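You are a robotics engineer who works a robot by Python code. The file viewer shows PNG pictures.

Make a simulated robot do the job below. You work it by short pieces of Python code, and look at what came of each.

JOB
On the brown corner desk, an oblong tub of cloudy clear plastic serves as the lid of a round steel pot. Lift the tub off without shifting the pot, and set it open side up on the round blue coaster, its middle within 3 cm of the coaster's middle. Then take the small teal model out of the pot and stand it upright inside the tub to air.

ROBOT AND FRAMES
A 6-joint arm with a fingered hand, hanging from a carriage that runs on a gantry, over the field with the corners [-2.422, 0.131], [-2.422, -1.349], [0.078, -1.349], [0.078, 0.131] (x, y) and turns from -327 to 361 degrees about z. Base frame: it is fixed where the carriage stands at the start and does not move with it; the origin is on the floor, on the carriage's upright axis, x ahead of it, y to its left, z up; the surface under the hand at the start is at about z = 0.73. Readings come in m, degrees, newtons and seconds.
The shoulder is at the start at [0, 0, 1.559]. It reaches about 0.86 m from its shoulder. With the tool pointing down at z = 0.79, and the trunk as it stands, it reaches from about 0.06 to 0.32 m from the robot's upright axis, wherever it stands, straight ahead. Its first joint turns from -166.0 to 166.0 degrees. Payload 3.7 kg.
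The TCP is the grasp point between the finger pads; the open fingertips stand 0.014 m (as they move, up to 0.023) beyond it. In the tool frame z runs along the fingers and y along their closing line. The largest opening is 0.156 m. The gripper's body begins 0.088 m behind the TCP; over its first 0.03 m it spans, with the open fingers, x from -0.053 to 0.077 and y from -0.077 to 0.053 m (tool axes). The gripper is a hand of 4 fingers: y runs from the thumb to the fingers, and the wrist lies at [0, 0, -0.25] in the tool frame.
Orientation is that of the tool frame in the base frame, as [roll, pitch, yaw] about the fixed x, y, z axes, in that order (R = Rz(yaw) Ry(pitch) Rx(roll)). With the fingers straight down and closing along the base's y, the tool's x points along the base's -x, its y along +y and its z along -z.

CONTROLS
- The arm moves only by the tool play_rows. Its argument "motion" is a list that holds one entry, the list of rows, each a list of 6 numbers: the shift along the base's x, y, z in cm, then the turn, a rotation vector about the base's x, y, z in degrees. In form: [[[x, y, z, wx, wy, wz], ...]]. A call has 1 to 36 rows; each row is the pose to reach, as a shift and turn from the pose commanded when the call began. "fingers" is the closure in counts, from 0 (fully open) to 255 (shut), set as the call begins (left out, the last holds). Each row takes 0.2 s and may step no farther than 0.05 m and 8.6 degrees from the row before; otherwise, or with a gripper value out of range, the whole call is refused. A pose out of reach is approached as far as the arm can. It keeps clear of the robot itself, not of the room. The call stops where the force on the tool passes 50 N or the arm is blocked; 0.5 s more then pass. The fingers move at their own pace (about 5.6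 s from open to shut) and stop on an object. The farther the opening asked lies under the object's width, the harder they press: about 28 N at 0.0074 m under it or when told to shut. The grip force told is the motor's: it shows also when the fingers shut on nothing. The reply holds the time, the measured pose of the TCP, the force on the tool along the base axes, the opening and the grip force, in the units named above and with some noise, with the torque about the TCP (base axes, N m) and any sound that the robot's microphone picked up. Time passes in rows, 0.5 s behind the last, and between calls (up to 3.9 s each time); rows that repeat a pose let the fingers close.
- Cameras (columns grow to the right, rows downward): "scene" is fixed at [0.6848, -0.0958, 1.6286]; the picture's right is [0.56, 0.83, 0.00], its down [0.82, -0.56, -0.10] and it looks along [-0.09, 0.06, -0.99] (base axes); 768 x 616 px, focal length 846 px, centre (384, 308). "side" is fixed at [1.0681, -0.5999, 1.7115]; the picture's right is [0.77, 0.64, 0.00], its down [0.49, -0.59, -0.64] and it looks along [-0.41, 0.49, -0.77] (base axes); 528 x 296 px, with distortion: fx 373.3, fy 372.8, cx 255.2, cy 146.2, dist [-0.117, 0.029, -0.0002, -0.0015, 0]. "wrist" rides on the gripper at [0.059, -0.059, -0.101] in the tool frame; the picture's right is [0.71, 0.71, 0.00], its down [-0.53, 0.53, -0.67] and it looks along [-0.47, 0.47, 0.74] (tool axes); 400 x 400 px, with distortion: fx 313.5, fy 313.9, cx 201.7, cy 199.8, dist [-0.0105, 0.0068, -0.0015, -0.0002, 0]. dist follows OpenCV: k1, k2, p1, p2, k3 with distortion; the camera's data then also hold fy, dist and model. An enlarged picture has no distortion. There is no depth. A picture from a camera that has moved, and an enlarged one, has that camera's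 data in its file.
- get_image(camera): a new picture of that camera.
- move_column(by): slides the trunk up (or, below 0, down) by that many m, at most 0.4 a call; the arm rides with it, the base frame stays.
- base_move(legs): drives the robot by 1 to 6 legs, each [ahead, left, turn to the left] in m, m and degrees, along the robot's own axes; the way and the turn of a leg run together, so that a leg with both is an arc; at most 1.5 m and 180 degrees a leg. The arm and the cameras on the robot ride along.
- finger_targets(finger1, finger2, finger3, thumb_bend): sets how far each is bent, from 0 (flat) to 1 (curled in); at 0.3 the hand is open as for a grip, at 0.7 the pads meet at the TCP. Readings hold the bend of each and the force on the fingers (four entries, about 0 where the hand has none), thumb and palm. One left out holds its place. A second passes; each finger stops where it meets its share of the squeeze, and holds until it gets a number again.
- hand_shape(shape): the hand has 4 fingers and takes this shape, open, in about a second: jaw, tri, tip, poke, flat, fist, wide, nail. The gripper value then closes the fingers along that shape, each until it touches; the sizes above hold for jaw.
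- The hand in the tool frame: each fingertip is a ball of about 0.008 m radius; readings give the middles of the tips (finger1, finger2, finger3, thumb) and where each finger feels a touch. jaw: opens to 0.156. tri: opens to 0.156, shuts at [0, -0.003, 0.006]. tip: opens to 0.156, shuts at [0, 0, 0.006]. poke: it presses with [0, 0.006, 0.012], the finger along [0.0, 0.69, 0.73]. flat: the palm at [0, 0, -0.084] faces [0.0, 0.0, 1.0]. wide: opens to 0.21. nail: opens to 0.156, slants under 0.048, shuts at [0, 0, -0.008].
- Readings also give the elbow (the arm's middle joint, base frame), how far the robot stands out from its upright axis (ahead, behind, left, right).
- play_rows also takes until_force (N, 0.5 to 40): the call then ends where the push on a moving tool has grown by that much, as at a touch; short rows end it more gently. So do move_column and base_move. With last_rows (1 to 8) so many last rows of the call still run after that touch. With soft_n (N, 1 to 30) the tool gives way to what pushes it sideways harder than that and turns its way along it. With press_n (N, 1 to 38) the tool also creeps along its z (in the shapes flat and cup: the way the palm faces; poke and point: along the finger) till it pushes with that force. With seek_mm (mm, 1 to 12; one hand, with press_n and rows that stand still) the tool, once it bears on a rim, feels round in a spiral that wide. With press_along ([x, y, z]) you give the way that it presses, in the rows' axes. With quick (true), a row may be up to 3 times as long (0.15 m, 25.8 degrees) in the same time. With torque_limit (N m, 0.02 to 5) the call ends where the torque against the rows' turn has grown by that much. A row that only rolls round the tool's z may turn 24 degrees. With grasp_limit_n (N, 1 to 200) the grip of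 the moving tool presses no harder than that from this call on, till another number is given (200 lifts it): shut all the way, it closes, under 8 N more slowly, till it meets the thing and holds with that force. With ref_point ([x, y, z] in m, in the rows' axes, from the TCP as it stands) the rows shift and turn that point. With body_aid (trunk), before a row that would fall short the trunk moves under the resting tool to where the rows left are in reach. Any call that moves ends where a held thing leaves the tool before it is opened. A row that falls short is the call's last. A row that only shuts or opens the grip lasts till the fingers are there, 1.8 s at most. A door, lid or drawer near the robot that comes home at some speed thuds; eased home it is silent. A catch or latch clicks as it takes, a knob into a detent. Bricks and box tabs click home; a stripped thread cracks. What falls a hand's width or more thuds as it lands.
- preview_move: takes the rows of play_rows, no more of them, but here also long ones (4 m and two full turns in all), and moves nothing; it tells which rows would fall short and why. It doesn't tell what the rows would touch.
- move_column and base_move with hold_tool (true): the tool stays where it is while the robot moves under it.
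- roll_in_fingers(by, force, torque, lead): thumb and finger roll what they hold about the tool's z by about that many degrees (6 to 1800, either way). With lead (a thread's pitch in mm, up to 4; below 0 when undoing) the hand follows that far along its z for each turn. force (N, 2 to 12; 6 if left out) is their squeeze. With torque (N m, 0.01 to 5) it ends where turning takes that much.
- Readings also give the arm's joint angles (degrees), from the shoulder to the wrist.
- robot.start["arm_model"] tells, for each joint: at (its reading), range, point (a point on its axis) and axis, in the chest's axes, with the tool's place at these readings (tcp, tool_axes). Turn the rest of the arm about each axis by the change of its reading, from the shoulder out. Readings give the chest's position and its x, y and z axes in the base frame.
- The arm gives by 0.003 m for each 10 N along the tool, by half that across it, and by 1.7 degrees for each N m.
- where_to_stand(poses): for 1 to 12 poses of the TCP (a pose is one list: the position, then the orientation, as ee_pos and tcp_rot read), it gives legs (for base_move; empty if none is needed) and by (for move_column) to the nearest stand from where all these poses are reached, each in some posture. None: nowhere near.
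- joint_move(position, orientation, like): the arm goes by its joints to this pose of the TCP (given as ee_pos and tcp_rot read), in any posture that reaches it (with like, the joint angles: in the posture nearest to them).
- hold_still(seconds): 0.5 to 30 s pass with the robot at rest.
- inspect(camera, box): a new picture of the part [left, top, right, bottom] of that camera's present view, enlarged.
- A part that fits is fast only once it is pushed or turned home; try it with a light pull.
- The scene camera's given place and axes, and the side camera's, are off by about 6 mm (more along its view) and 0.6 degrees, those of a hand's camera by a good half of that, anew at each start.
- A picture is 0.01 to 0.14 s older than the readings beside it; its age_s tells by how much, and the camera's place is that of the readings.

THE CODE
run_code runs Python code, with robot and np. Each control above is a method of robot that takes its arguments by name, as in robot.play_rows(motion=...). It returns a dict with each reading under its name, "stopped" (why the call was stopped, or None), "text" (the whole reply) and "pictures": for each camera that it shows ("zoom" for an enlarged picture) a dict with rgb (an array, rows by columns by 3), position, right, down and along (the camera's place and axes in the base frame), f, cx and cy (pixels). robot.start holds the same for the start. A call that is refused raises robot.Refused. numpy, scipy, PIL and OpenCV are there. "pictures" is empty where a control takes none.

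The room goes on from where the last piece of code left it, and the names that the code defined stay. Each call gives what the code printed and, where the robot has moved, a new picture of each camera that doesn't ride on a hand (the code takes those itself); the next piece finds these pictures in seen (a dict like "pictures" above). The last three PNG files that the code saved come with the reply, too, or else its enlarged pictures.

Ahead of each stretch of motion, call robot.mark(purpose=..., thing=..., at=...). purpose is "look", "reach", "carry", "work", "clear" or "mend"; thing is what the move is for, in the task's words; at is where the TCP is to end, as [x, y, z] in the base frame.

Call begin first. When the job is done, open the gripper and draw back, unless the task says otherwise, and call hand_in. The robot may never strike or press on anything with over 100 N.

Request:
begin()

```text
The code runs in /workdir/runs/start0.
t: 0.0
ee_pos: [0.4071, 0.0636, 0.9845]
tcp_rot: [-180.0, 0.0, 179.9]
contact_force: [-0.6, -0.8, 0.0]
moment: [0.0, 0.01, -0.01]
finger_gap: 0.1559
grip_force: 0.2
shape: jaw
bend: [0.3, 0.3, 0.3, 0.3]
finger forces: [0.0, 0.0, 0.0, 0.0, 0.0, 0.0]
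fingertips: [[0.085, -0.0006, 0.0065], [-0.0001, 0.0856, 0.0062], [-0.0864, 0.0004, 0.0065], [0.0003, -0.0858, 0.0055]]
joint angles: [0.2, 26.3, 0.0, 63.7, -63.3, -90.0, -26.9]
elbow: [0.1843, -0.0014, 1.2683]
trunk travel left (down, up): [-0.625, 0.054]
robot x, y, heading: [0.0011, -0.0011, 0.0]
stands out: [0.502, 0.094, 0.159, 0.094]
chest position: [-0.0, -0.0003, 1.559]
chest axes: [[1.0, 0.0, 0.0], [0.0, 1.0, 0.0], [0.0, 0.0, 1.0]]
at 0 s; pictures: scene, side
```

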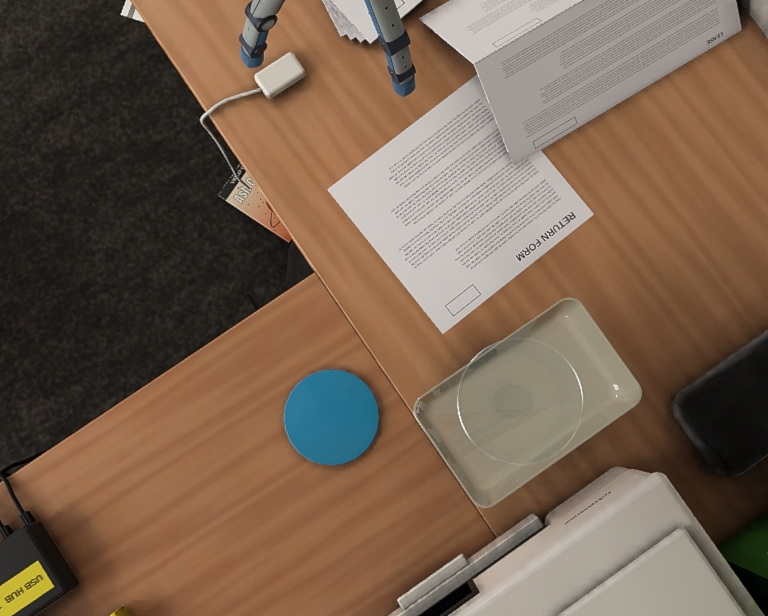

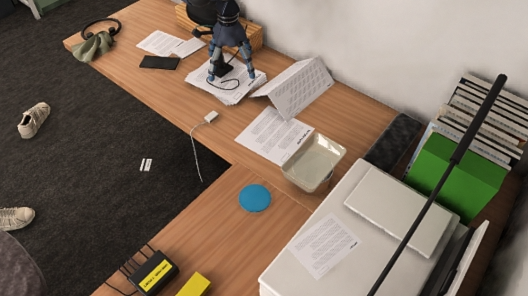

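```python
from PIL import Image
import json
print({k:(v if k!='pictures' else list(v)) for k,v in robot.start.items()})
def save(p,name):
    Image.fromarray(np.asarray(p['rgb']).astype(np.uint8)).save(name)
def meta(p): return {k:v for k,v in p.items() if k!='rgb'}
for k,p in robot.start['pictures'].items(): print(k,meta(p))
z1=robot.inspect(camera='scene',box=[400,280,660,520])['pictures']['zoom']; save(z1,'z1.png'); print(meta(z1),z1['rgb'].shape)
z2=robot.inspect(camera='side',box=[265,120,365,205])['pictures']['zoom']; save(z2,'z2.png'); print(meta(z2),z2['rgb'].shape)
w=robot.get_image(camera='wrist')['pictures']['wrist']; save(w,'w.png'); print(meta(w))
```

```text
{'stopped': None, 'text': 't: 0.0\nee_pos: [0.4071, 0.0636, 0.9845]\ntcp_rot: [-180.0, 0.0, 179.9]\ncontact_force: [-0.6, -0.8, 0.0]\nmoment: [0.0, 0.01, -0.01]\nfinger_gap: 0.1559\ngrip_force: 0.2\nshape: jaw\nbend: [0.3, 0.3, 0.3, 0.3]\nfinger forces: [0.0, 0.0, 0.0, 0.0, 0.0, 0.0]\nfingertips: [[0.085, -0.0006, 0.0065], [-0.0001, 0.0856, 0.0062], [-0.0864, 0.0004, 0.0065], [0.0003, -0.0858, 0.0055]]\njoint angles: [0.2, 26.3, 0.0, 63.7, -63.3, -90.0, -26.9]\nelbow: [0.1843, -0.0014, 1.2683]\ntrunk travel left (down, up): [-0.625, 0.054]\nrobot x, y, heading: [0.0011, -0.0011, 0.0]\nstands out: [0.502, 0.094, 0.159, 0.094]\nchest position: [-0.0, -0.0003, 1.559]\nchest axes: [[1.0, 0.0, 0.0], [0.0, 1.0, 0.0], [0.0, 0.0, 1.0]]', 't': 0.0, 'ee_pos': [0.4071, 0.0636, 0.9845], 'tcp_rot': [-180.0, 0.0, 179.9], 'contact_force': [-0.6, -0.8, 0.0], 'moment': [0.0, 0.01, -0.01], 'finger_gap': 0.1559, 'grip_force': 0.2, 'shape': 'jaw', 'bend': [0.3, 0.3, 0.3, 0.3], 'finger forces': [0.0, 0.0, 0.0, 0.0, 0.0, 0.0], 'fingertips': [[0.085, -0.0006, 0.0065], [-0.0001, 0.0856, 0.0062], [-0.0864, 0.0004, 0.0065], [0.0003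, -0.0858, 0.0055]], 'joint angles': [0.2, 26.3, 0.0, 63.7, -63.3, -90.0, -26.9], 'elbow': [0.1843, -0.0014, 1.2683], 'trunk travel left (down, up)': [-0.625, 0.054], 'robot x, y, heading': [0.0011, -0.0011, 0.0], 'stands out': [0.502, 0.094, 0.159, 0.094], 'chest position': [-0.0, -0.0003, 1.559], 'chest axes': [[1.0, 0.0, 0.0], [0.0, 1.0, 0.0], [0.0, 0.0, 1.0]], 'pictures': ['scene', 'wrist', 'side'], 'arm_model': {'at': [0.23, 26.3, 0.0, 63.69, -63.3, -90.0, -26.92], 'range': [[-164.0, 164.0], [-66.0, 124.0], [0.0, 0.0], [2.0, 147.0], [-84.0, 84.0], [-115.0, 115.0], [-172.0, 172.0]], 'point': [[0.0, 0.0, 0.0984], [0.0, 0.0, 0.0], [0.0451, -0.0002, -0.0913], [0.1819, -0.0007, -0.2887], [0.3743, -0.0015, -0.3238], [0.4074, 0.0637, -0.3238], [0.4074, 0.0637, -0.3938]], 'axis': [[0.0, 0.0, -1.0], [-0.004, -1.0, 0.0], [0.0, 0.0, 0.0], [-0.004, -1.0, 0.0], [0.0, 0.0, -1.0], [0.8916, -0.4528, 0.0], [0.0, 0.0, -1.0]], 'slides': [False, False, False, False, False, False, False], 'tcp': [0.4074, 0.0637, -0.5741], 'tool_axes': [[-1.0, 0.0001, 0.0], [0.0001, 1.0, 0.0], [0.0, 0.0, -1.0]]}}
scene {'position': array([ 0.6848, -0.0958,  1.6286]), 'right': array([0.5644, 0.8255, 0.    ]), 'down': array([ 0.821 , -0.5613, -0.1041]), 'along': array([-0.0859,  0.0587, -0.9946]), 'f': 846.2, 'cx': 384.0, 'cy': 308.0, 'age_s': 0.077}
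wrist {'position': array([0.3477, 0.0051, 1.0862]), 'right': array([-7.073e-01,  7.070e-01,  7.000e-04]), 'down': array([0.5264, 0.526 , 0.668 ]), 'along': array([ 0.4719,  0.4728, -0.7442]), 'f': 313.5, 'cx': 201.7, 'cy': 199.8, 'fy': 313.9, 'dist': array([-0.0105,  0.0068, -0.0015, -0.0002,  0.    ]), 'model': 'radial', 'age_s': 0.024}
side {'position': array([ 1.0681, -0.5999,  1.7115]), 'right': array([0.7675, 0.641 , 0.    ]), 'down': array([ 0.4917, -0.5887, -0.6415]), 'along': array([-0.4113,  0.4924, -0.7671]), 'f': 373.3, 'cx': 255.2, 'cy': 146.2, 'fy': 372.8, 'dist': array([-0.117 ,  0.029 , -0.0002, -0.0015,  0.    ]), 'model': 'radial', 'age_s': 0.076}
{'position': array([ 0.6848, -0.0958,  1.6286]), 'right': array([0.5644, 0.8255, 0.    ]), 'down': array([ 0.821 , -0.5613, -0.1041]), 'along': array([-0.0859,  0.0587, -0.9946]), 'f': 2172.0, 'cx': 9.3, 'cy': 71.9, 'age_s': 0.077} (616, 768, 3)
{'position': array([ 1.0681, -0.5999,  1.7115]), 'right': array([0.7675, 0.641 , 0.    ]), 'down': array([ 0.4917, -0.5887, -0.6415]), 'along': array([-0.4113,  0.4924, -0.7671]), 'f': 1281.4, 'cx': 55.8, 'cy': 90.9, 'age_s': 0.076} (296, 528, 3)
{'position': array([0.3477, 0.0051, 1.0862]), 'right': array([-7.073e-01,  7.070e-01,  7.000e-04]), 'down': array([0.5264, 0.526 , 0.668 ]), 'along': array([ 0.4719,  0.4728, -0.7442]), 'f': 313.5, 'cx': 201.7, 'cy': 199.8, 'fy': 313.9, 'dist': array([-0.0105,  0.0068, -0.0015, -0.0002,  0.    ]), 'model': 'radial', 'age_s': 0.024}
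at 0 s; pictures: z1.png, z2.png, w.png
```

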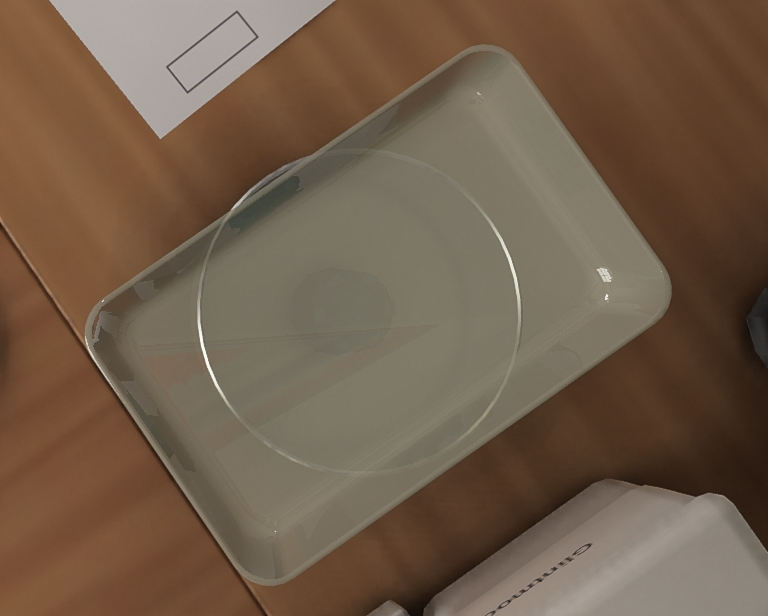

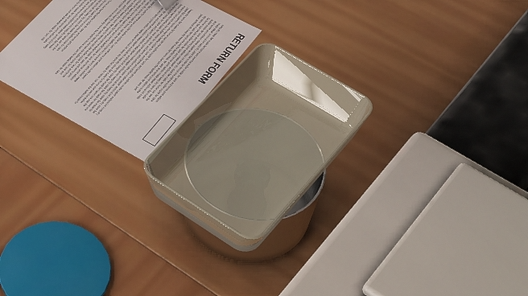

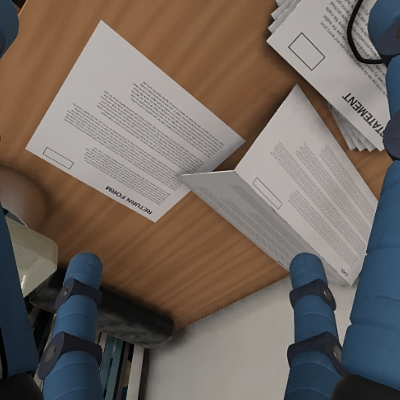

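```python
import cv2
def ray(p,u,v):
    if 'dist' in p and p.get('dist') is not None:
        K=np.array([[p['f'],0,p['cx']],[0,p.get('fy',p['f']),p['cy']],[0,0,1.]])
        x,y=cv2.undistortPoints(np.array([[[u,v]]],float),K,np.array(p['dist'],float))[0,0]
    else:
        x=(u-p['cx'])/p['f']; y=(v-p['cy'])/p['f']
    d=np.array(p['along'])+x*np.array(p['right'])+y*np.array(p['down'])
    return np.array(p['position']),d/np.linalg.norm(d)
def onz(p,u,v,z):
    o,d=ray(p,u,v); return o+d*(z-o[2])/d[2]
def tri(*obs):
    A=np.zeros((3,3));b=np.zeros(3);rs=[]
    for p,u,v in obs:
        o,d=ray(p,u,v);M=np.eye(3)-np.outer(d,d);A+=M;b+=M@o;rs.append((o,M))
    X=np.linalg.solve(A,b);return X,[np.linalg.norm(M@(X-o)) for o,M in rs]
def proj(p,X):
    X=np.atleast_2d(X)-np.array(p['position'])
    c=np.stack([X@np.array(p['right']),X@np.array(p['down']),X@np.array(p['along'])],1)
    if p.get('dist') is not None:
        K=np.array([[p['f'],0,p['cx']],[0,p.get('fy',p['f']),p['cy']],[0,0,1.]])
        return cv2.projectPoints(c,np.zeros(3),np.zeros(3),K,np.array(p['dist'],float))[0][:,0]
    return np.stack([p['cx']+p['f']*c[:,0]/c[:,2],p['cy']+p['f']*c[:,1]/c[:,2]],1)
def big(p,name,s=2):
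    im=Image.fromarray(np.asarray(p['rgb']).astype(np.uint8)); im.resize((im.width*s,im.height*s),Image.LANCZOS).save(name)
z3=robot.inspect(camera='side',box=[275,128,352,198])['pictures']['zoom']; big(z3,'z3.png',3); print(meta(z3))
z4=robot.inspect(camera='scene',box=[265,355,400,475])['pictures']['zoom']; save(z4,'z4.png'); print(meta(z4))
z5=robot.inspect(camera='side',box=[215,175,300,222])['pictures']['zoom']; big(z5,'z5.png',2); print(meta(z5))
```

```text
{'position': array([ 1.0681, -0.5999,  1.7115]), 'right': array([0.7675, 0.641 , 0.    ]), 'down': array([ 0.4917, -0.5887, -0.6415]), 'along': array([-0.4113,  0.4924, -0.7671]), 'f': 1562.8, 'cx': 17.5, 'cy': 76.7, 'age_s': 0.076}
{'position': array([ 0.6848, -0.0958,  1.6286]), 'right': array([0.5644, 0.8255, 0.    ]), 'down': array([ 0.821 , -0.5613, -0.1041]), 'along': array([-0.0859,  0.0587, -0.9946]), 'f': 4343.9, 'cx': 648.4, 'cy': -241.3, 'age_s': 0.077}
{'position': array([ 1.0681, -0.5999,  1.7115]), 'right': array([0.7675, 0.641 , 0.    ]), 'down': array([ 0.4917, -0.5887, -0.6415]), 'along': array([-0.4113,  0.4924, -0.7671]), 'f': 2303.7, 'cx': 249.3, 'cy': -177.1, 'age_s': 0.076}
at 0 s; pictures: z3.png, z4.png, z5.png
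```

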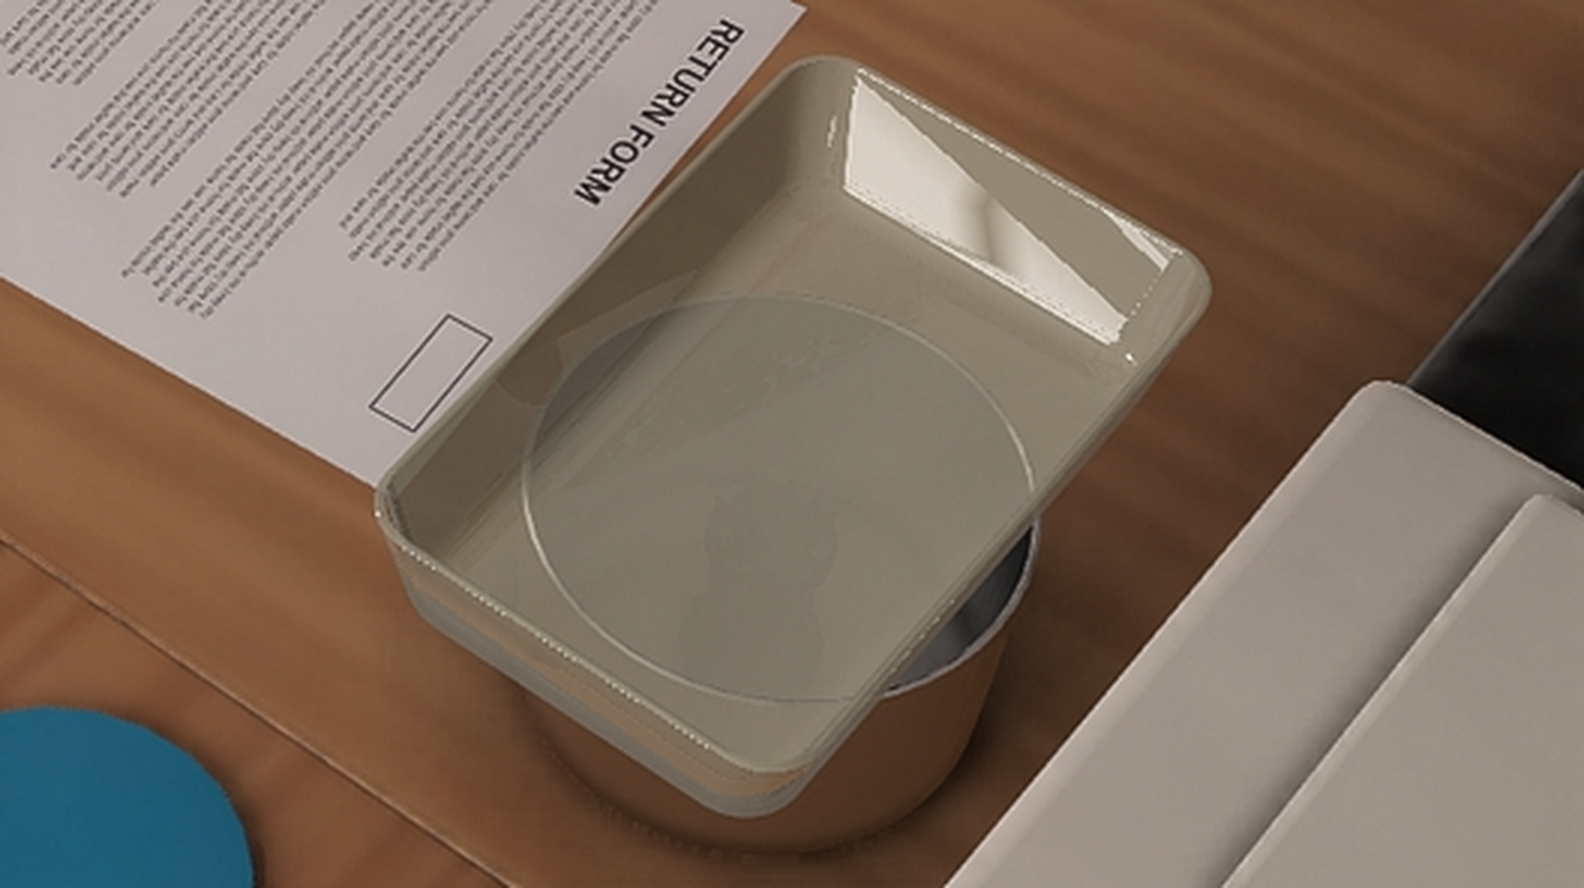

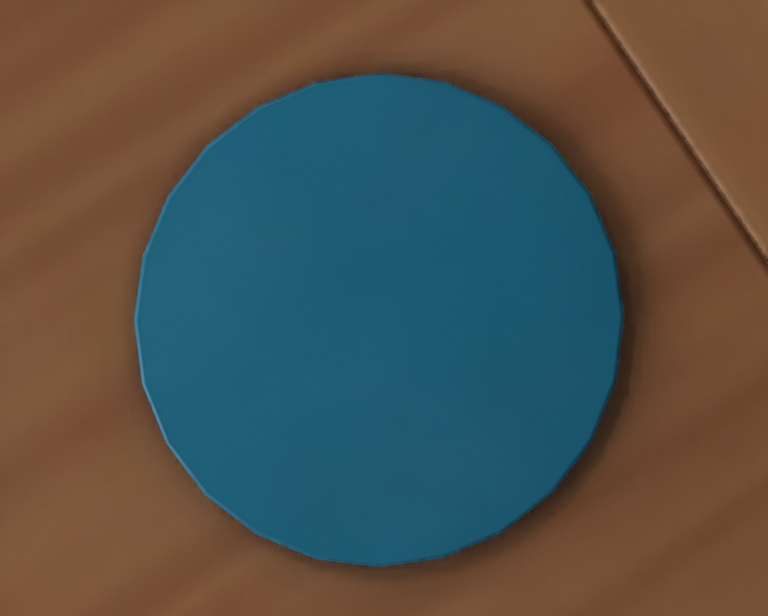

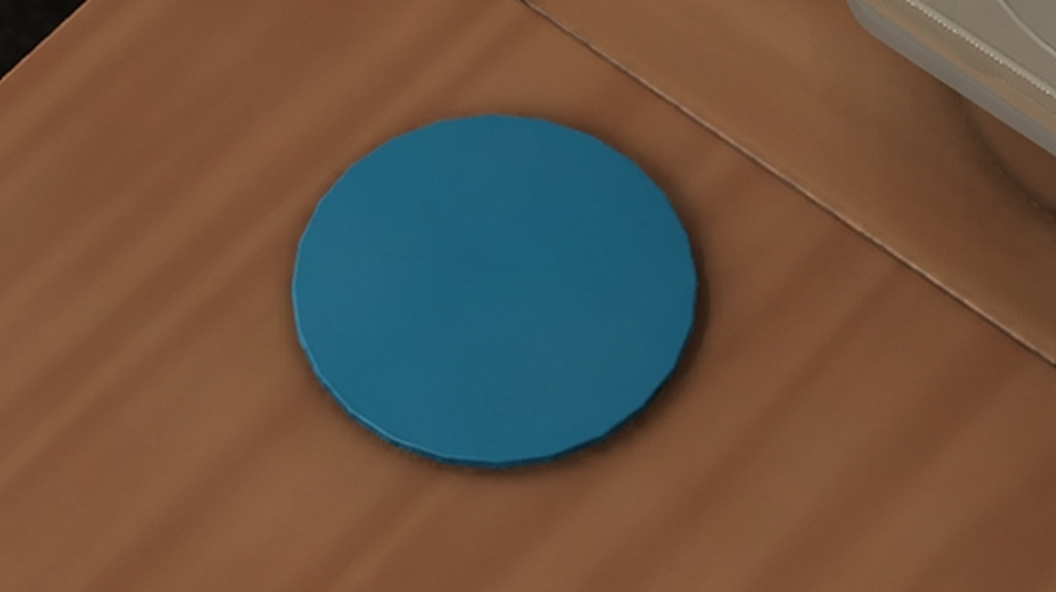

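```python
S=robot.start['pictures']['scene'];D=robot.start['pictures']['side']
print('coaster',tri((z4,379,320),(z5,494.5/2-.25,288/2-.25)))
print('paper corner',tri((S,593,214),(z3,805/3,10/3)), tri((S,593,214),(z3,805/3,10/3),(w,155,222)))
print('paper corner2',tri((z1,161,138),(w,25,149)))
print('paper corner3',tri((S,328,189),(w,101,19)),tri((S,328,189),(D,234,139.5)))
from scipy.optimize import least_squares
# rim outlines
rimS=[(85,335),(92,312),(108,296),(200,232),(300,163),(400,92),(460,52),(485,44),(510,54),(560,120),(620,203),(664,264),(671,290),(660,318),(600,362),(500,433),(400,503),(295,577),(270,585),(245,575),(200,512),(140,428),(92,358)]
rimD=[(376,503),(385,475),(480,358),(600,250-0),(700,152),(790,66),(825,55),(865,63),(1000,140),(1100,198),(1190,250),(1212,285),(1200,320),(1130,400),(1040,510),(885,690),(810,762),(765,775),(720,757),(600,680),(500,617),(400,547)]
rimD=[(u/3-1/3,v/3-1/3) for u,v in rimD]
def sd(P,c):
    cx,cy,th,a,b,r=c
    q=P[:,:2]-[cx,cy]; R=np.array([[np.cos(th),np.sin(th)],[-np.sin(th),np.cos(th)]]); q=np.abs(q@R.T)-[a-r,b-r]
    return np.linalg.norm(np.maximum(q,0),axis=1)+np.minimum(q.max(1),0)-r
def res(x):
    P=np.array([onz(z1,u,v,x[6]) for u,v in rimS]+[onz(z3,u,v,x[6]) for u,v in rimD]); return sd(P,x[:6])
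r=least_squares(res,[0.78,0.02,0,0.06,0.1,0.015,0.85],loss='soft_l1',f_scale=0.001); print(r.x,np.degrees(r.x[2]),np.round(res(r.x)*1000,1))
potS=[(198,315),(215,238),(260,180),(355,149),(450,178),(500,232),(520,310),(495,398),(440,451),(360,473),(280,452),(220,392)]
potD=[(523,480),(560,365),(650,310),(770,294),(900,325),(1000,410),(1035,490),(1035,560),(1000,630),(890,693),(790,703),(660,675),(560,590)]
potD=[(u/3-1/3,v/3-1/3) for u,v in potD]
def res2(x):
    P=np.array([onz(z1,u,v,x[3]) for u,v in potS]+[onz(z3,u,v,x[3]) for u,v in potD]); return np.linalg.norm(P[:,:2]-x[:2],axis=1)-x[2]
r2=least_squares(res2,[0.78,0.02,0.06,0.82]); print(r2.x,np.round(res2(r2.x)*1000,1))
print('printer corner',tri((z1,607,481),(z3,1378/3,382/3)))
```

```text
coaster (array([ 0.67843053, -0.14743666,  0.756626  ]), [np.float64(0.007916357765074612), np.float64(0.007916357765074551)])
paper corner (array([0.65907558, 0.197758  , 0.75941155]), [np.float64(0.009703611278491916), np.float64(0.009703611278491953)]) (array([0.65475976, 0.20626462, 0.74259397]), [np.float64(0.009623673507299552), np.float64(0.011750089592993646), np.float64(0.0031049543069548375)])
paper corner2 (array([ 0.6661156 , -0.00346196,  0.74004056]), [np.float64(0.003938369846809684), np.float64(0.003938369846809675)])
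paper corner3 (array([ 0.46879143, -0.01651177,  0.73830872]), [np.float64(0.003970302390498679), np.float64(0.0039703023904986345)]) (array([ 0.48048899, -0.01864973,  0.76471764]), [np.float64(0.007213642818311649), np.float64(0.0072136428183114665)])
[ 0.7646632   0.02605359 -0.00298051  0.05971647  0.10777425  0.01245433
  0.83616276] -0.17077078482830085 [  0.5  -0.    0.6   0.9   1.    1.8   1.4  -1.3  -9.5 -26.5 -26.2 -16.
  -7.   -1.   -0.4  -0.1  -0.1   0.1  -0.5  -0.1   0.4   1.3   1.5  -4.3
  -0.9   2.9   0.7   0.2  -0.7  -1.    0.7   0.8   0.6   0.6   1.1   2.7
   2.8   3.9   4.4   2.3  -3.4 -13.7 -21.5 -20.9 -16.2]
[0.76797973 0.01380167 0.0607985  0.82264287] [  7.1   7.2   6.6   2.1  -3.   -6.5  -9.8 -10.4  -8.2  -3.6   1.3   5.1
  -8.7  -5.1  -3.1   0.4   5.1   7.2   8.    8.2   7.4   3.1  -0.4  -3.
  -7.1]
printer corner (array([0.86668836, 0.04794704, 0.90724094]), [np.float64(0.026382206925276184), np.float64(0.026382206925276486)])
at 0 s; pictures: none, as the robot has not moved
```

```python
from scipy.spatial.transform import Rotation as Rot
def Rof(rpy): return Rot.from_euler('xyz',rpy,degrees=True).as_matrix()
def tips(r): return np.array(r['ee_pos'])+np.array(r['fingertips'])@Rof(r['tcp_rot']).T
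T0=tips(robot.start); print(T0, proj(S,T0), proj(D,T0))
a1=robot.inspect(camera='scene',box=[220,0,440,120])['pictures']['zoom']; big(a1,'a1.png',2); print(meta(a1),proj(a1,T0)*2)
a2=robot.inspect(camera='side',box=[185,40,275,100])['pictures']['zoom']; big(a2,'a2.png',3); print(meta(a2),proj(a2,T0)*3)
a3=robot.inspect(camera='side',box=[190,80,350,190])['pictures']['zoom']; big(a3,'a3.png',3); print(meta(a3))
```

```text
[[ 0.32209908  0.06314835  0.978     ]
 [ 0.4073494   0.1491997   0.9783    ]
 [ 0.49350057  0.0638492   0.978     ]
 [ 0.40665025 -0.02219935  0.979     ]] [[293.54740527 -84.92455768]
 [440.3976098  -59.64338142]
 [413.95633878  82.97176332]
 [263.23851127  54.44374552]] [[209.47031357  57.56095126]
 [246.85983598  55.24218979]
 [250.04734058  79.31031815]
 [209.54996033  81.36982456]]
{'position': array([ 0.6848, -0.0958,  1.6286]), 'right': array([0.5644, 0.8255, 0.    ]), 'down': array([ 0.821 , -0.5613, -0.1041]), 'along': array([-0.0859,  0.0587, -0.9946]), 'f': 2954.1, 'cx': 572.5, 'cy': 1075.2, 'age_s': 0.077} [[ 513.45660577 -593.01393487]
 [1538.77021768 -416.49981812]
 [1354.15627605  579.24444815]
 [ 301.83877602  380.06076253]]
{'position': array([ 1.0681, -0.5999,  1.7115]), 'right': array([0.7675, 0.641 , 0.    ]), 'down': array([ 0.4917, -0.5887, -0.6415]), 'along': array([-0.4113,  0.4924, -0.7671]), 'f': 1800.8, 'cx': 386.8, 'cy': 519.5, 'age_s': 0.076} [[ 493.93625667  263.87070614]
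 [1039.36553126  231.37217853]
 [1085.8211484   585.63650871]
 [ 496.91175561  614.50076453]]
{'position': array([ 1.0681, -0.5999,  1.7115]), 'right': array([0.7675, 0.641 , 0.    ]), 'down': array([ 0.4917, -0.5887, -0.6415]), 'along': array([-0.4113,  0.4924, -0.7671]), 'f': 992.2, 'cx': 223.5, 'cy': 178.3, 'age_s': 0.076}
at 0 s; pictures: a1.png, a2.png, a3.png
```

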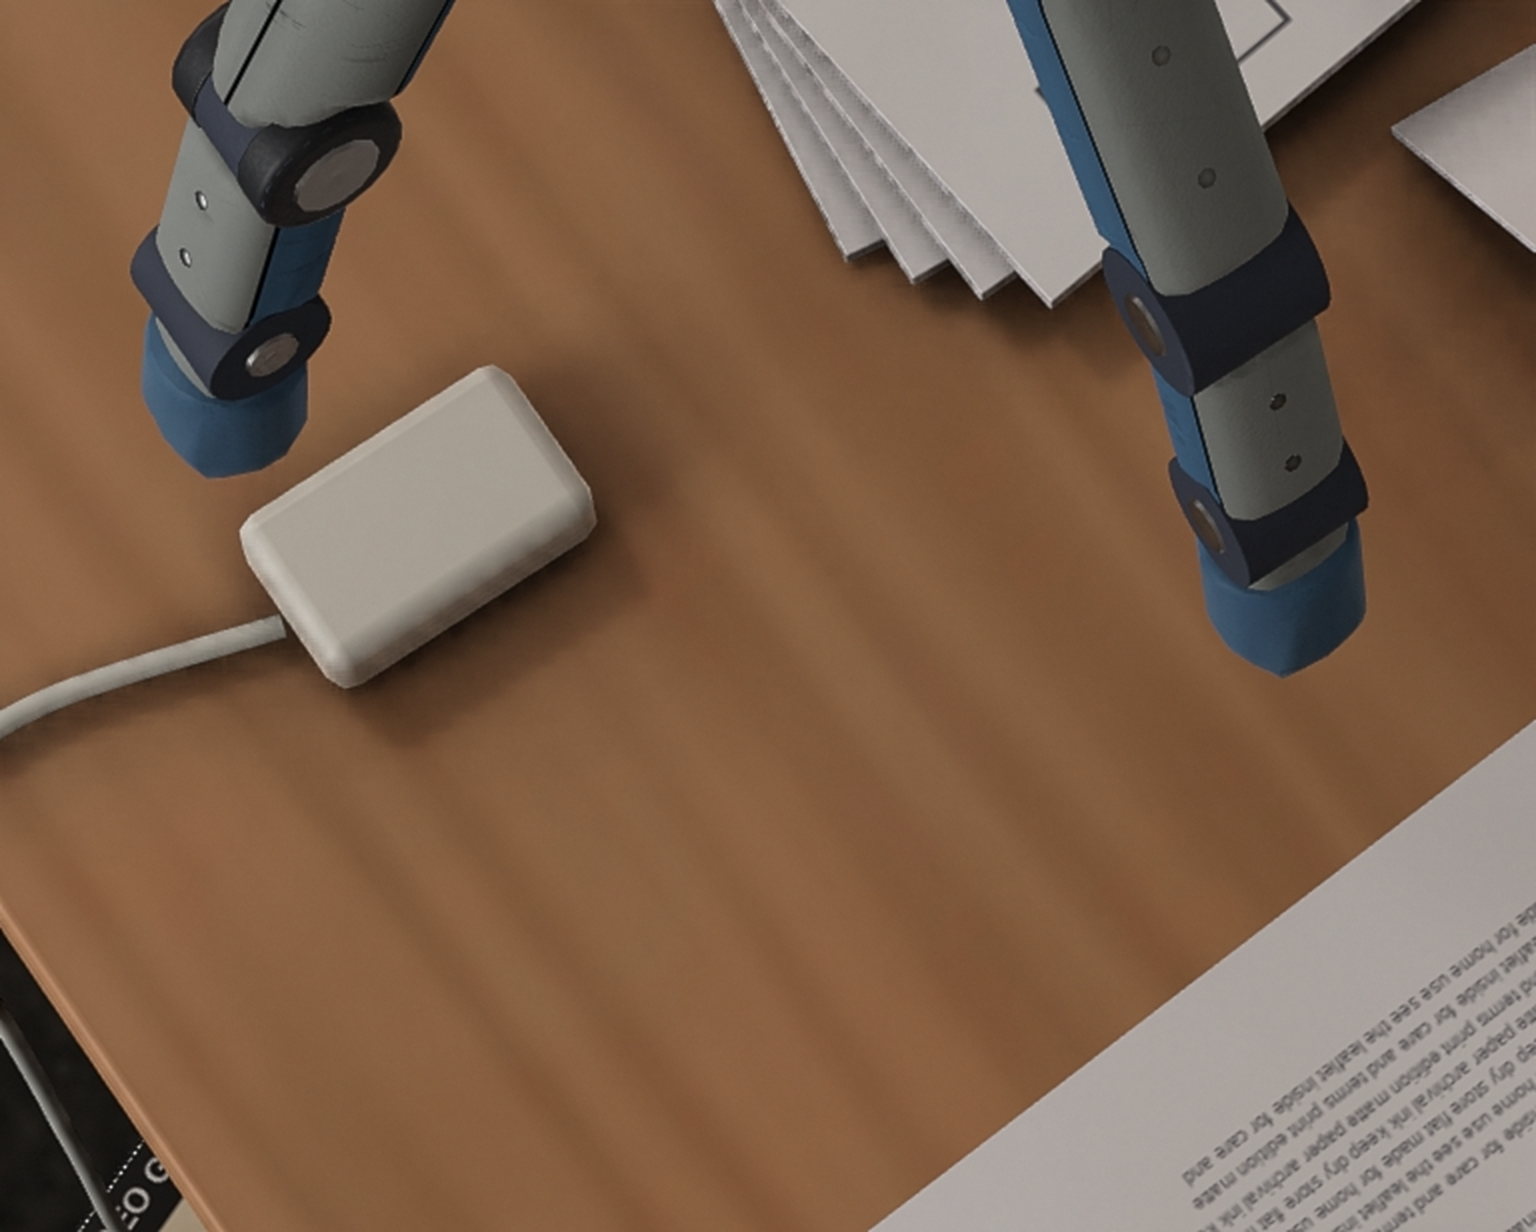

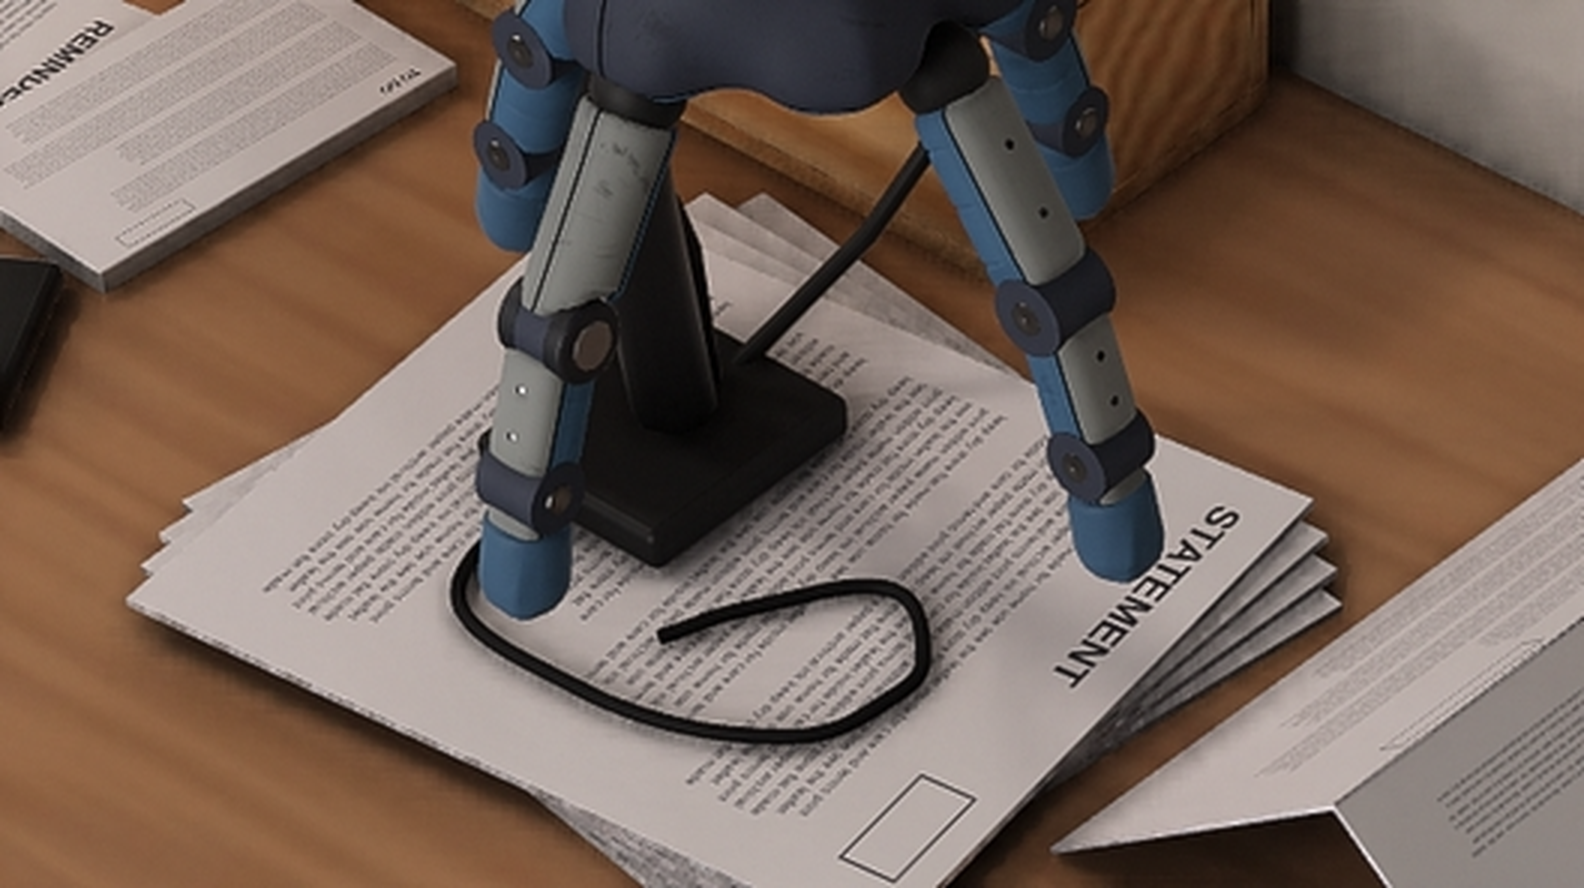

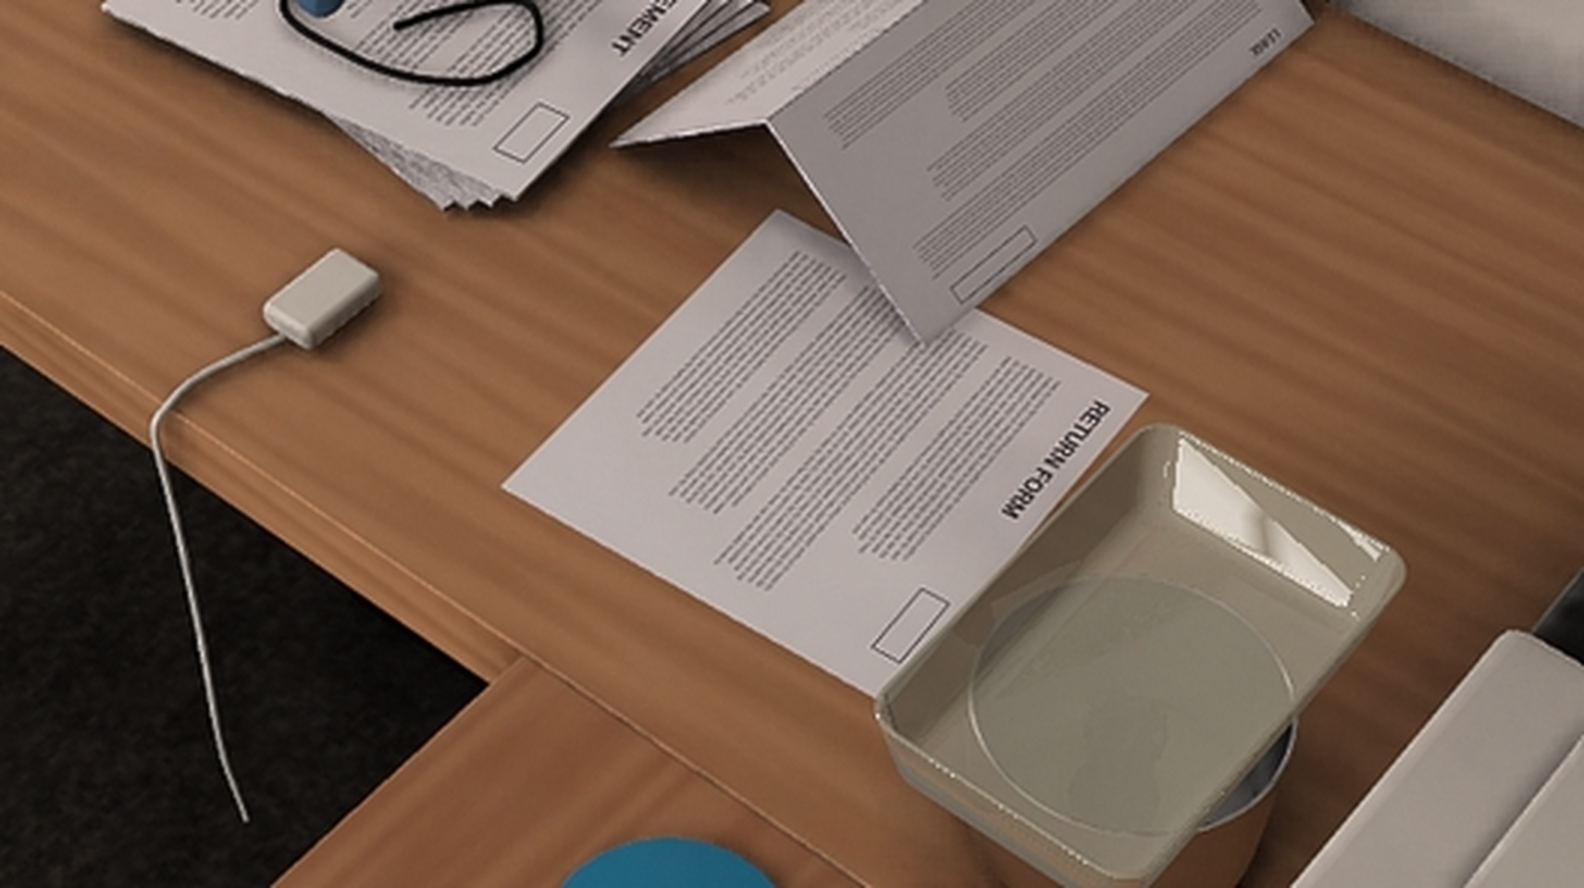

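```python
def sc(u,v,s): return ((u+.5)/s-.5,(v+.5)/s-.5)
Rt0=Rof(robot.start['tcp_rot'])
for p in (S,z1,z4,a1): p['cam']='scene'
for p in (D,z2,z3,z5,a2,a3): p['cam']='side'
w['cam']='wrist'; w['Rt']=Rt0
CI={'scene':0,'side':1,'wrist':2}
def corr(p,x=None):
    if x is None: x=CAL
    c=x[6*CI[p['cam']]:][:6]; q=dict(p)
    t,rv=c[:3],c[3:]
    if p['cam']=='wrist': t=p['Rt']@t; rv=p['Rt']@rv
    R=Rot.from_rotvec(rv).as_matrix()
    q['position']=np.array(p['position'])+t
    for k in ('right','down','along'): q[k]=R@np.array(p[k])
    return q
known=[(T0[3],a1,*sc(225,398,2)),(T0[2],a1,*sc(1284,597,2)),(T0[3],a2,*sc(525,575,3)),(T0[2],a2,*sc(1119,538,3)),(T0[0],a2,*sc(520,212,3)),(T0[1],a2,*sc(1072,182,3)),(T0[1],w,306,268),(T0[2],w,85,268)]
A3=lambda u,v:(a3,*sc(u,v,3)); A2=lambda u,v:(a2,*sc(u,v,3)); A1=lambda u,v:(a1,*sc(u,v,2)); Z3=lambda u,v:(z3,*sc(u,v,3))
pts={'pA':[(S,328,189),A3(502,487),(w,101,19)],'pB':[(S,593,214),A3(1149,395),(w,155,222)],'pC':[(z1,161,138),(w,25,149)],'pD':[A3(779,209),(w,245,140)],
'pr1':[(z1,166,66),Z3(369,407)],'pr2':[(z1,238,11),Z3(450,315)],'pr3':[(z1,258,37),Z3(493,337)],'pr4':[(z1,187,92),Z3(413,432)],
'tl':[A1(1392,130),A2(1051,851),(w,297,84)],'ta':[(S,476,64),A2(1335,808),(w,234,170)],'tr':[(S,514,163),A3(921,345),(w,178,176)],'st':[A1(1052,305),A3(516,199),(w,266,41)],
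'coaster':[(z4,379,320),(z5,*sc(494.5,288,2))],
's1':[A1(202,200),A2(521,390)],'s2':[A1(185,257),A2(512,437)],'s3':[A1(1161,55),A2(1009,145)],'s4':[A1(1207,178),A2(1043,212)],'s5':[A1(1278,401),A2(1101,356)],'s6':[A1(1293,463),A2(1115,401)],'dc':[(S,314,272),A3(492,684)]}
def perp(p,u,v,X):
    o,d=ray(p,u,v); e=(X-o)-d*((X-o)@d); return e
def bundle():
    names=list(pts)
    def f(x):
        out=[]
        for i,(st,sr) in enumerate([(0.006,0.6),(0.006,0.6),(0.0035,0.35)]):
            out+=list(x[6*i:6*i+3]/st)+list(x[6*i+3:6*i+6]/np.radians(sr))
        for X,p,u,v in known: out+=list(perp(corr(p,x),u,v,X)/0.0012)
        for j,n in enumerate(names):
            X=x[19+3*j:][:3]
            for p,u,v in pts[n]: out+=list(perp(corr(p,x),u,v,X)/0.0008)
            if n[0]=='p': out.append((X[2]-x[18])/0.0005)
        out.append((x[18]-0.73)/0.005)
        return np.array(out)
    x0=np.concatenate([np.zeros(18),[0.73]]+[tri(*pts[n])[0] for n in names])
    r=least_squares(f,x0,loss='soft_l1',x_scale=0.01)
    print('cost',r.cost,'desk',r.x[18]); print(np.round(r.x[:18].reshape(3,6)*[1000,1000,1000,57.3,57.3,57.3],2))
    for j,n in enumerate(names): print(n,np.round(r.x[19+3*j:][:3],4),[round(1000*np.linalg.norm(perp(corr(p,r.x),u,v,r.x[19+3*j:][:3])),1) for p,u,v in pts[n]])
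    print([round(1000*np.linalg.norm(perp(corr(p,r.x),u,v,X)),1) for X,p,u,v in known])
    return r.x
np.set_printoptions(suppress=True,legacy='1.25')
CAL=bundle()
def fits():
    c1,c3=corr(z1),corr(z3)
    def res(x):
        P=np.array([onz(c1,u,v,x[6]) for u,v in rimS]+[onz(c3,u,v,x[6]) for u,v in rimD]); return sd(P,x[:6])
    r=least_squares(res,[0.78,0.02,0,0.06,0.1,0.015,0.85],loss='soft_l1',f_scale=0.001); print(r.x,np.degrees(r.x[2]),np.round(res(r.x)*1000,1))
    def res2(x):
        P=np.array([onz(c1,u,v,x[3]) for u,v in potS]+[onz(c3,u,v,x[3]) for u,v in potD]); return np.linalg.norm(P[:,:2]-x[:2],axis=1)-x[2]
    r2=least_squares(res2,[0.78,0.02,0.06,0.82]); print(r2.x,np.round(res2(r2.x)*1000,1))
    return r.x,r2.x
TUB,POT=fits()
print('printer',tri((corr(z1),718,497),(corr(z3),1378/3,382/3)), tri((corr(S),683,529),(corr(z3),1540/3,495/3)))
```

```text
cost 23.901544204306404 desk 0.7306236222309254
[[ 0.99  4.56  0.37  0.28 -0.18 -0.05]
 [-3.97  0.52 -4.46 -0.52 -0.03  0.  ]
 [ 0.53  2.26  4.12  0.1   0.15 -0.13]]
pA [ 0.4699 -0.0107  0.7305] [0.2, 0.5, 0.4]
pB [0.6547 0.2109 0.7306] [0.5, 0.5, 0.1]
pC [0.6694 0.0027 0.7307] [0.1, 0.1]
pD [0.4564 0.1974 0.7307] [1.0, 0.9]
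pr1 [0.646  0.0216 0.7306] [0.2, 0.2]
pr2 [0.6439 0.0596 0.7306] [0.2, 0.2]
pr3 [0.6574 0.0605 0.7307] [0.4, 0.5]
pr4 [0.6598 0.0225 0.7306] [0.1, 0.1]
tl [0.3679 0.1807 0.7317] [0.5, 0.3, 0.5]
ta [0.4652 0.177  0.8059] [1.0, 0.5, 0.6]
tr [0.5596 0.1728 0.7305] [0.4, 1.3, 1.7]
st [0.3649 0.1173 0.7418] [0.2, 0.1, 0.2]
coaster [ 0.6755 -0.1444  0.7331] [0.2, 0.2]
s1 [ 0.4053 -0.0169  1.0213] [0.3, 0.3]
s2 [ 0.4053 -0.0208  1.0119] [0.3, 0.3]
s3 [0.4647 0.066  1.0608] [0.1, 0.1]
s4 [0.4736 0.0656 1.0492] [0.1, 0.1]
s5 [0.4882 0.0655 1.0211] [0.0, 0.0]
s6 [0.4918 0.0653 1.0117] [0.0, 0.0]
dc [ 0.5249 -0.0743  0.7004] [6.7, 3.8]
[0.5, 0.3, 1.1, 0.1, 1.1, 0.5, 0.3, 0.5]
[0.76734087 0.02062132 0.00071151 0.06035026 0.09523891 0.01661199
 0.8385622 ] 0.0407665087335006 [ 0.2 -0.2 -0.5 -0.4 -0.4  0.1 -0.3  0.2 -0.3 -0.3 -0.   0.2  0.1 -0.1
 -0.1 -0.  -0.2 -0.3  0.2 -0.3 -0.8 -0.   0.  -0.   0.1  3.4  0.8  0.1
 -0.5  0.2  0.3  0.1 -0.2 -0.   0.1 -0.1 -0.2  0.7  0.7 -0.6  0.5  0.
  0.3  0.7 -0.3]
[0.76661407 0.02030298 0.06145406 0.79931617] [-0.2 -0.7  0.1 -0.4 -0.1  0.3 -0.1 -0.5 -0.5 -0.1  0.3  0.1 -0.3  1.5
  0.2 -0.6  0.1 -0.3 -0.1  0.6  1.1 -0.2 -0.8  0.6 -0.1]
printer (array([0.87918993, 0.07321035, 0.88219765]), [8.091455873867187e-05, 8.091455873874842e-05]) (array([0.92419744, 0.05882854, 0.89431563]), [0.0003157390361804521, 0.0003157390361806683])
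at 0 s; pictures: none, as the robot has not moved
```

```python
c1,c3=corr(z1),corr(z3)
for uv in [(479,95),(607,297),(275,532),(135,335)]: print('floor corner',np.round(onz(c1,*uv,0.804)-[TUB[0],TUB[1],0],4))
for uv in [(430,622),(560,705),(700,798)]: print('outer bottom edge',[np.round(onz(c3,*sc(*uv,3),z)-[TUB[0],TUB[1],0],4) for z in (0.80,0.804)])
for uv in [(845,188),(1115,342)]: print('wall foot',[np.round(onz(c3,*sc(*uv,3),z)-[TUB[0],TUB[1],0],4) for z in (0.804,0.808,0.812)])
def insp(cam,box,r=None):
    rr=robot.inspect(camera=cam,box=box); p=rr['pictures']['zoom']; p['cam']=cam
    if cam=='wrist': p['Rt']=Rof((r or rr)['tcp_rot'])
    return p
def avg(cam,box,n=6):
    ps=[insp(cam,box) for _ in range(n)]; p=dict(ps[0]); p['rgb']=np.mean([q['rgb'].astype(float) for q in ps],0); return p
def stretch(p,roi):
    a=p['rgb'].astype(float); s=a[roi[1]:roi[3],roi[0]:roi[2]].reshape(-1,3); lo,hi=np.percentile(s,1,0),np.percentile(s,99,0)
    q=dict(p); q['rgb']=np.clip((a-lo)/(hi-lo)*255,0,255); return q
m1=avg('side',[295,160,330,188]); big(stretch(m1,[200,50,330,250]),'m1.png',2)
m2=insp('side',[150,0,300,90]); big(m2,'m2.png',2)
m3=insp('scene',[410,320,540,430]); big(m3,'m3.png',2)
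AM=robot.start['arm_model']
def fk(q,chest):
    p=np.array(AM['tcp']);R=np.array(AM['tool_axes']).T
    for i in range(6,-1,-1):
        ax=np.array(AM['axis'][i]); 
        if not ax.any(): continue
        Ri=Rot.from_rotvec(ax/np.linalg.norm(ax)*np.radians(q[i]-AM['at'][i])).as_matrix(); o=np.array(AM['point'][i])
        p=o+Ri@(p-o);R=Ri@R
    return p+chest,R
def ik(p,R,chest,q0=(0,60,0,45,0,-90,0)):
    idx=[0,1,3,4,5,6]; lo=[AM['range'][i][0] for i in idx]; hi=[AM['range'][i][1] for i in idx]
    def full(x): q=np.zeros(7); q[idx]=x; return q
    def f(x):
        pp,RR=fk(full(x),chest); return np.r_[(pp-p)*1000,Rot.from_matrix(RR@R.T).as_rotvec()*300]
    r=least_squares(f,np.array(q0,float)[idx],bounds=(lo,hi)); return np.round(full(r.x),1),round(np.linalg.norm(r.fun),1)
Rdown=np.diag([-1.,1,-1])
def Rtool(tilt,roll,az=0): return Rot.from_euler('z',az,degrees=True).as_matrix()@Rot.from_euler('y',-tilt,degrees=True).as_matrix()@Rot.from_euler('z',roll,degrees=True).as_matrix()@Rdown
def rpy(R): return [float(a) for a in Rot.from_matrix(R).as_euler('xyz',degrees=True)]
print(Rtool(12,-90))
for t in (8,12,16):
    print('tub',t,ik([0.711,0.02,0.826],Rtool(t,-90),np.array([0.077,0.02,1.12])), robot.where_to_stand(poses=[[0.711,0.02,0.826]+rpy(Rtool(t,-90))])['text'])
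for t in (0,20,22,25,30):
    print('model',t,ik([0.766,0.02,0.775],Rtool(t,0),np.array([0.077,0.02,1.08])), robot.where_to_stand(poses=[[0.766,0.02,0.775]+rpy(Rtool(t,0))])['text'])
```

```text
floor corner [-0.0416  0.0841  0.804 ]
floor corner [0.0482 0.0793 0.804 ]
floor corner [ 0.0486 -0.0748  0.804 ]
floor corner [-0.0411 -0.0763  0.804 ]
outer bottom edge [array([-0.042 , -0.0843,  0.8   ]), array([-0.0405, -0.0867,  0.804 ])]
outer bottom edge [array([-0.0048, -0.0838,  0.8   ]), array([-0.0035, -0.0861,  0.804 ])]
outer bottom edge [array([ 0.0346, -0.084 ,  0.8   ]), array([ 0.0357, -0.0863,  0.804 ])]
wall foot [array([-0.0398,  0.0855,  0.804 ]), array([-0.0383,  0.0824,  0.808 ]), array([-0.0368,  0.0793,  0.812 ])]
wall foot [array([0.0384, 0.0865, 0.804 ]), array([0.0396, 0.0834, 0.808 ]), array([0.0407, 0.0802, 0.812 ])]
[[-0.          0.9781476   0.20791169]
 [ 1.          0.          0.        ]
 [-0.          0.20791169 -0.9781476 ]]
tub 8 (array([  0. ,  71.4,   0. ,  32.3,   0. , -95.7,  -0. ]), 0.0) legs: None
by: None
tub 12 (array([  0. ,  64.7,   0. ,  46.6,   0. , -99.4,  -0. ]), 0.0) legs: None
by: None
tub 16 (array([   0. ,   60. ,    0. ,   56.3,    0. , -100.3,   -0. ]), 0.0) legs: [[0.078, 0.0, 0.0]]
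by: -0.5
model 0 (array([  0. ,  79.1,   0. ,  13.4,   0. , -84.9, -90. ]), 63.4) legs: None
by: None
model 20 (array([  0. ,  73.8,   0. ,  21.9,   0. , -75.7, -90. ]), 0.0) legs: None
by: None
model 22 (array([  0. ,  68.2,   0. ,  33.7,   0. , -79.9, -90. ]), 0.0) legs: None
by: None
model 25 (array([  0. ,  63.2,   0. ,  43.6,   0. , -81.8, -90. ]), 0.0) legs: None
by: None
model 30 (array([  0. ,  57.2,   0. ,  54.6,   0. , -81.8, -90. ]), 0.0) legs: [[0.078, 0.0, 0.0]]
by: -0.5
at 0 s; pictures: scene, side, m1.png, m2.png, m3.png
```

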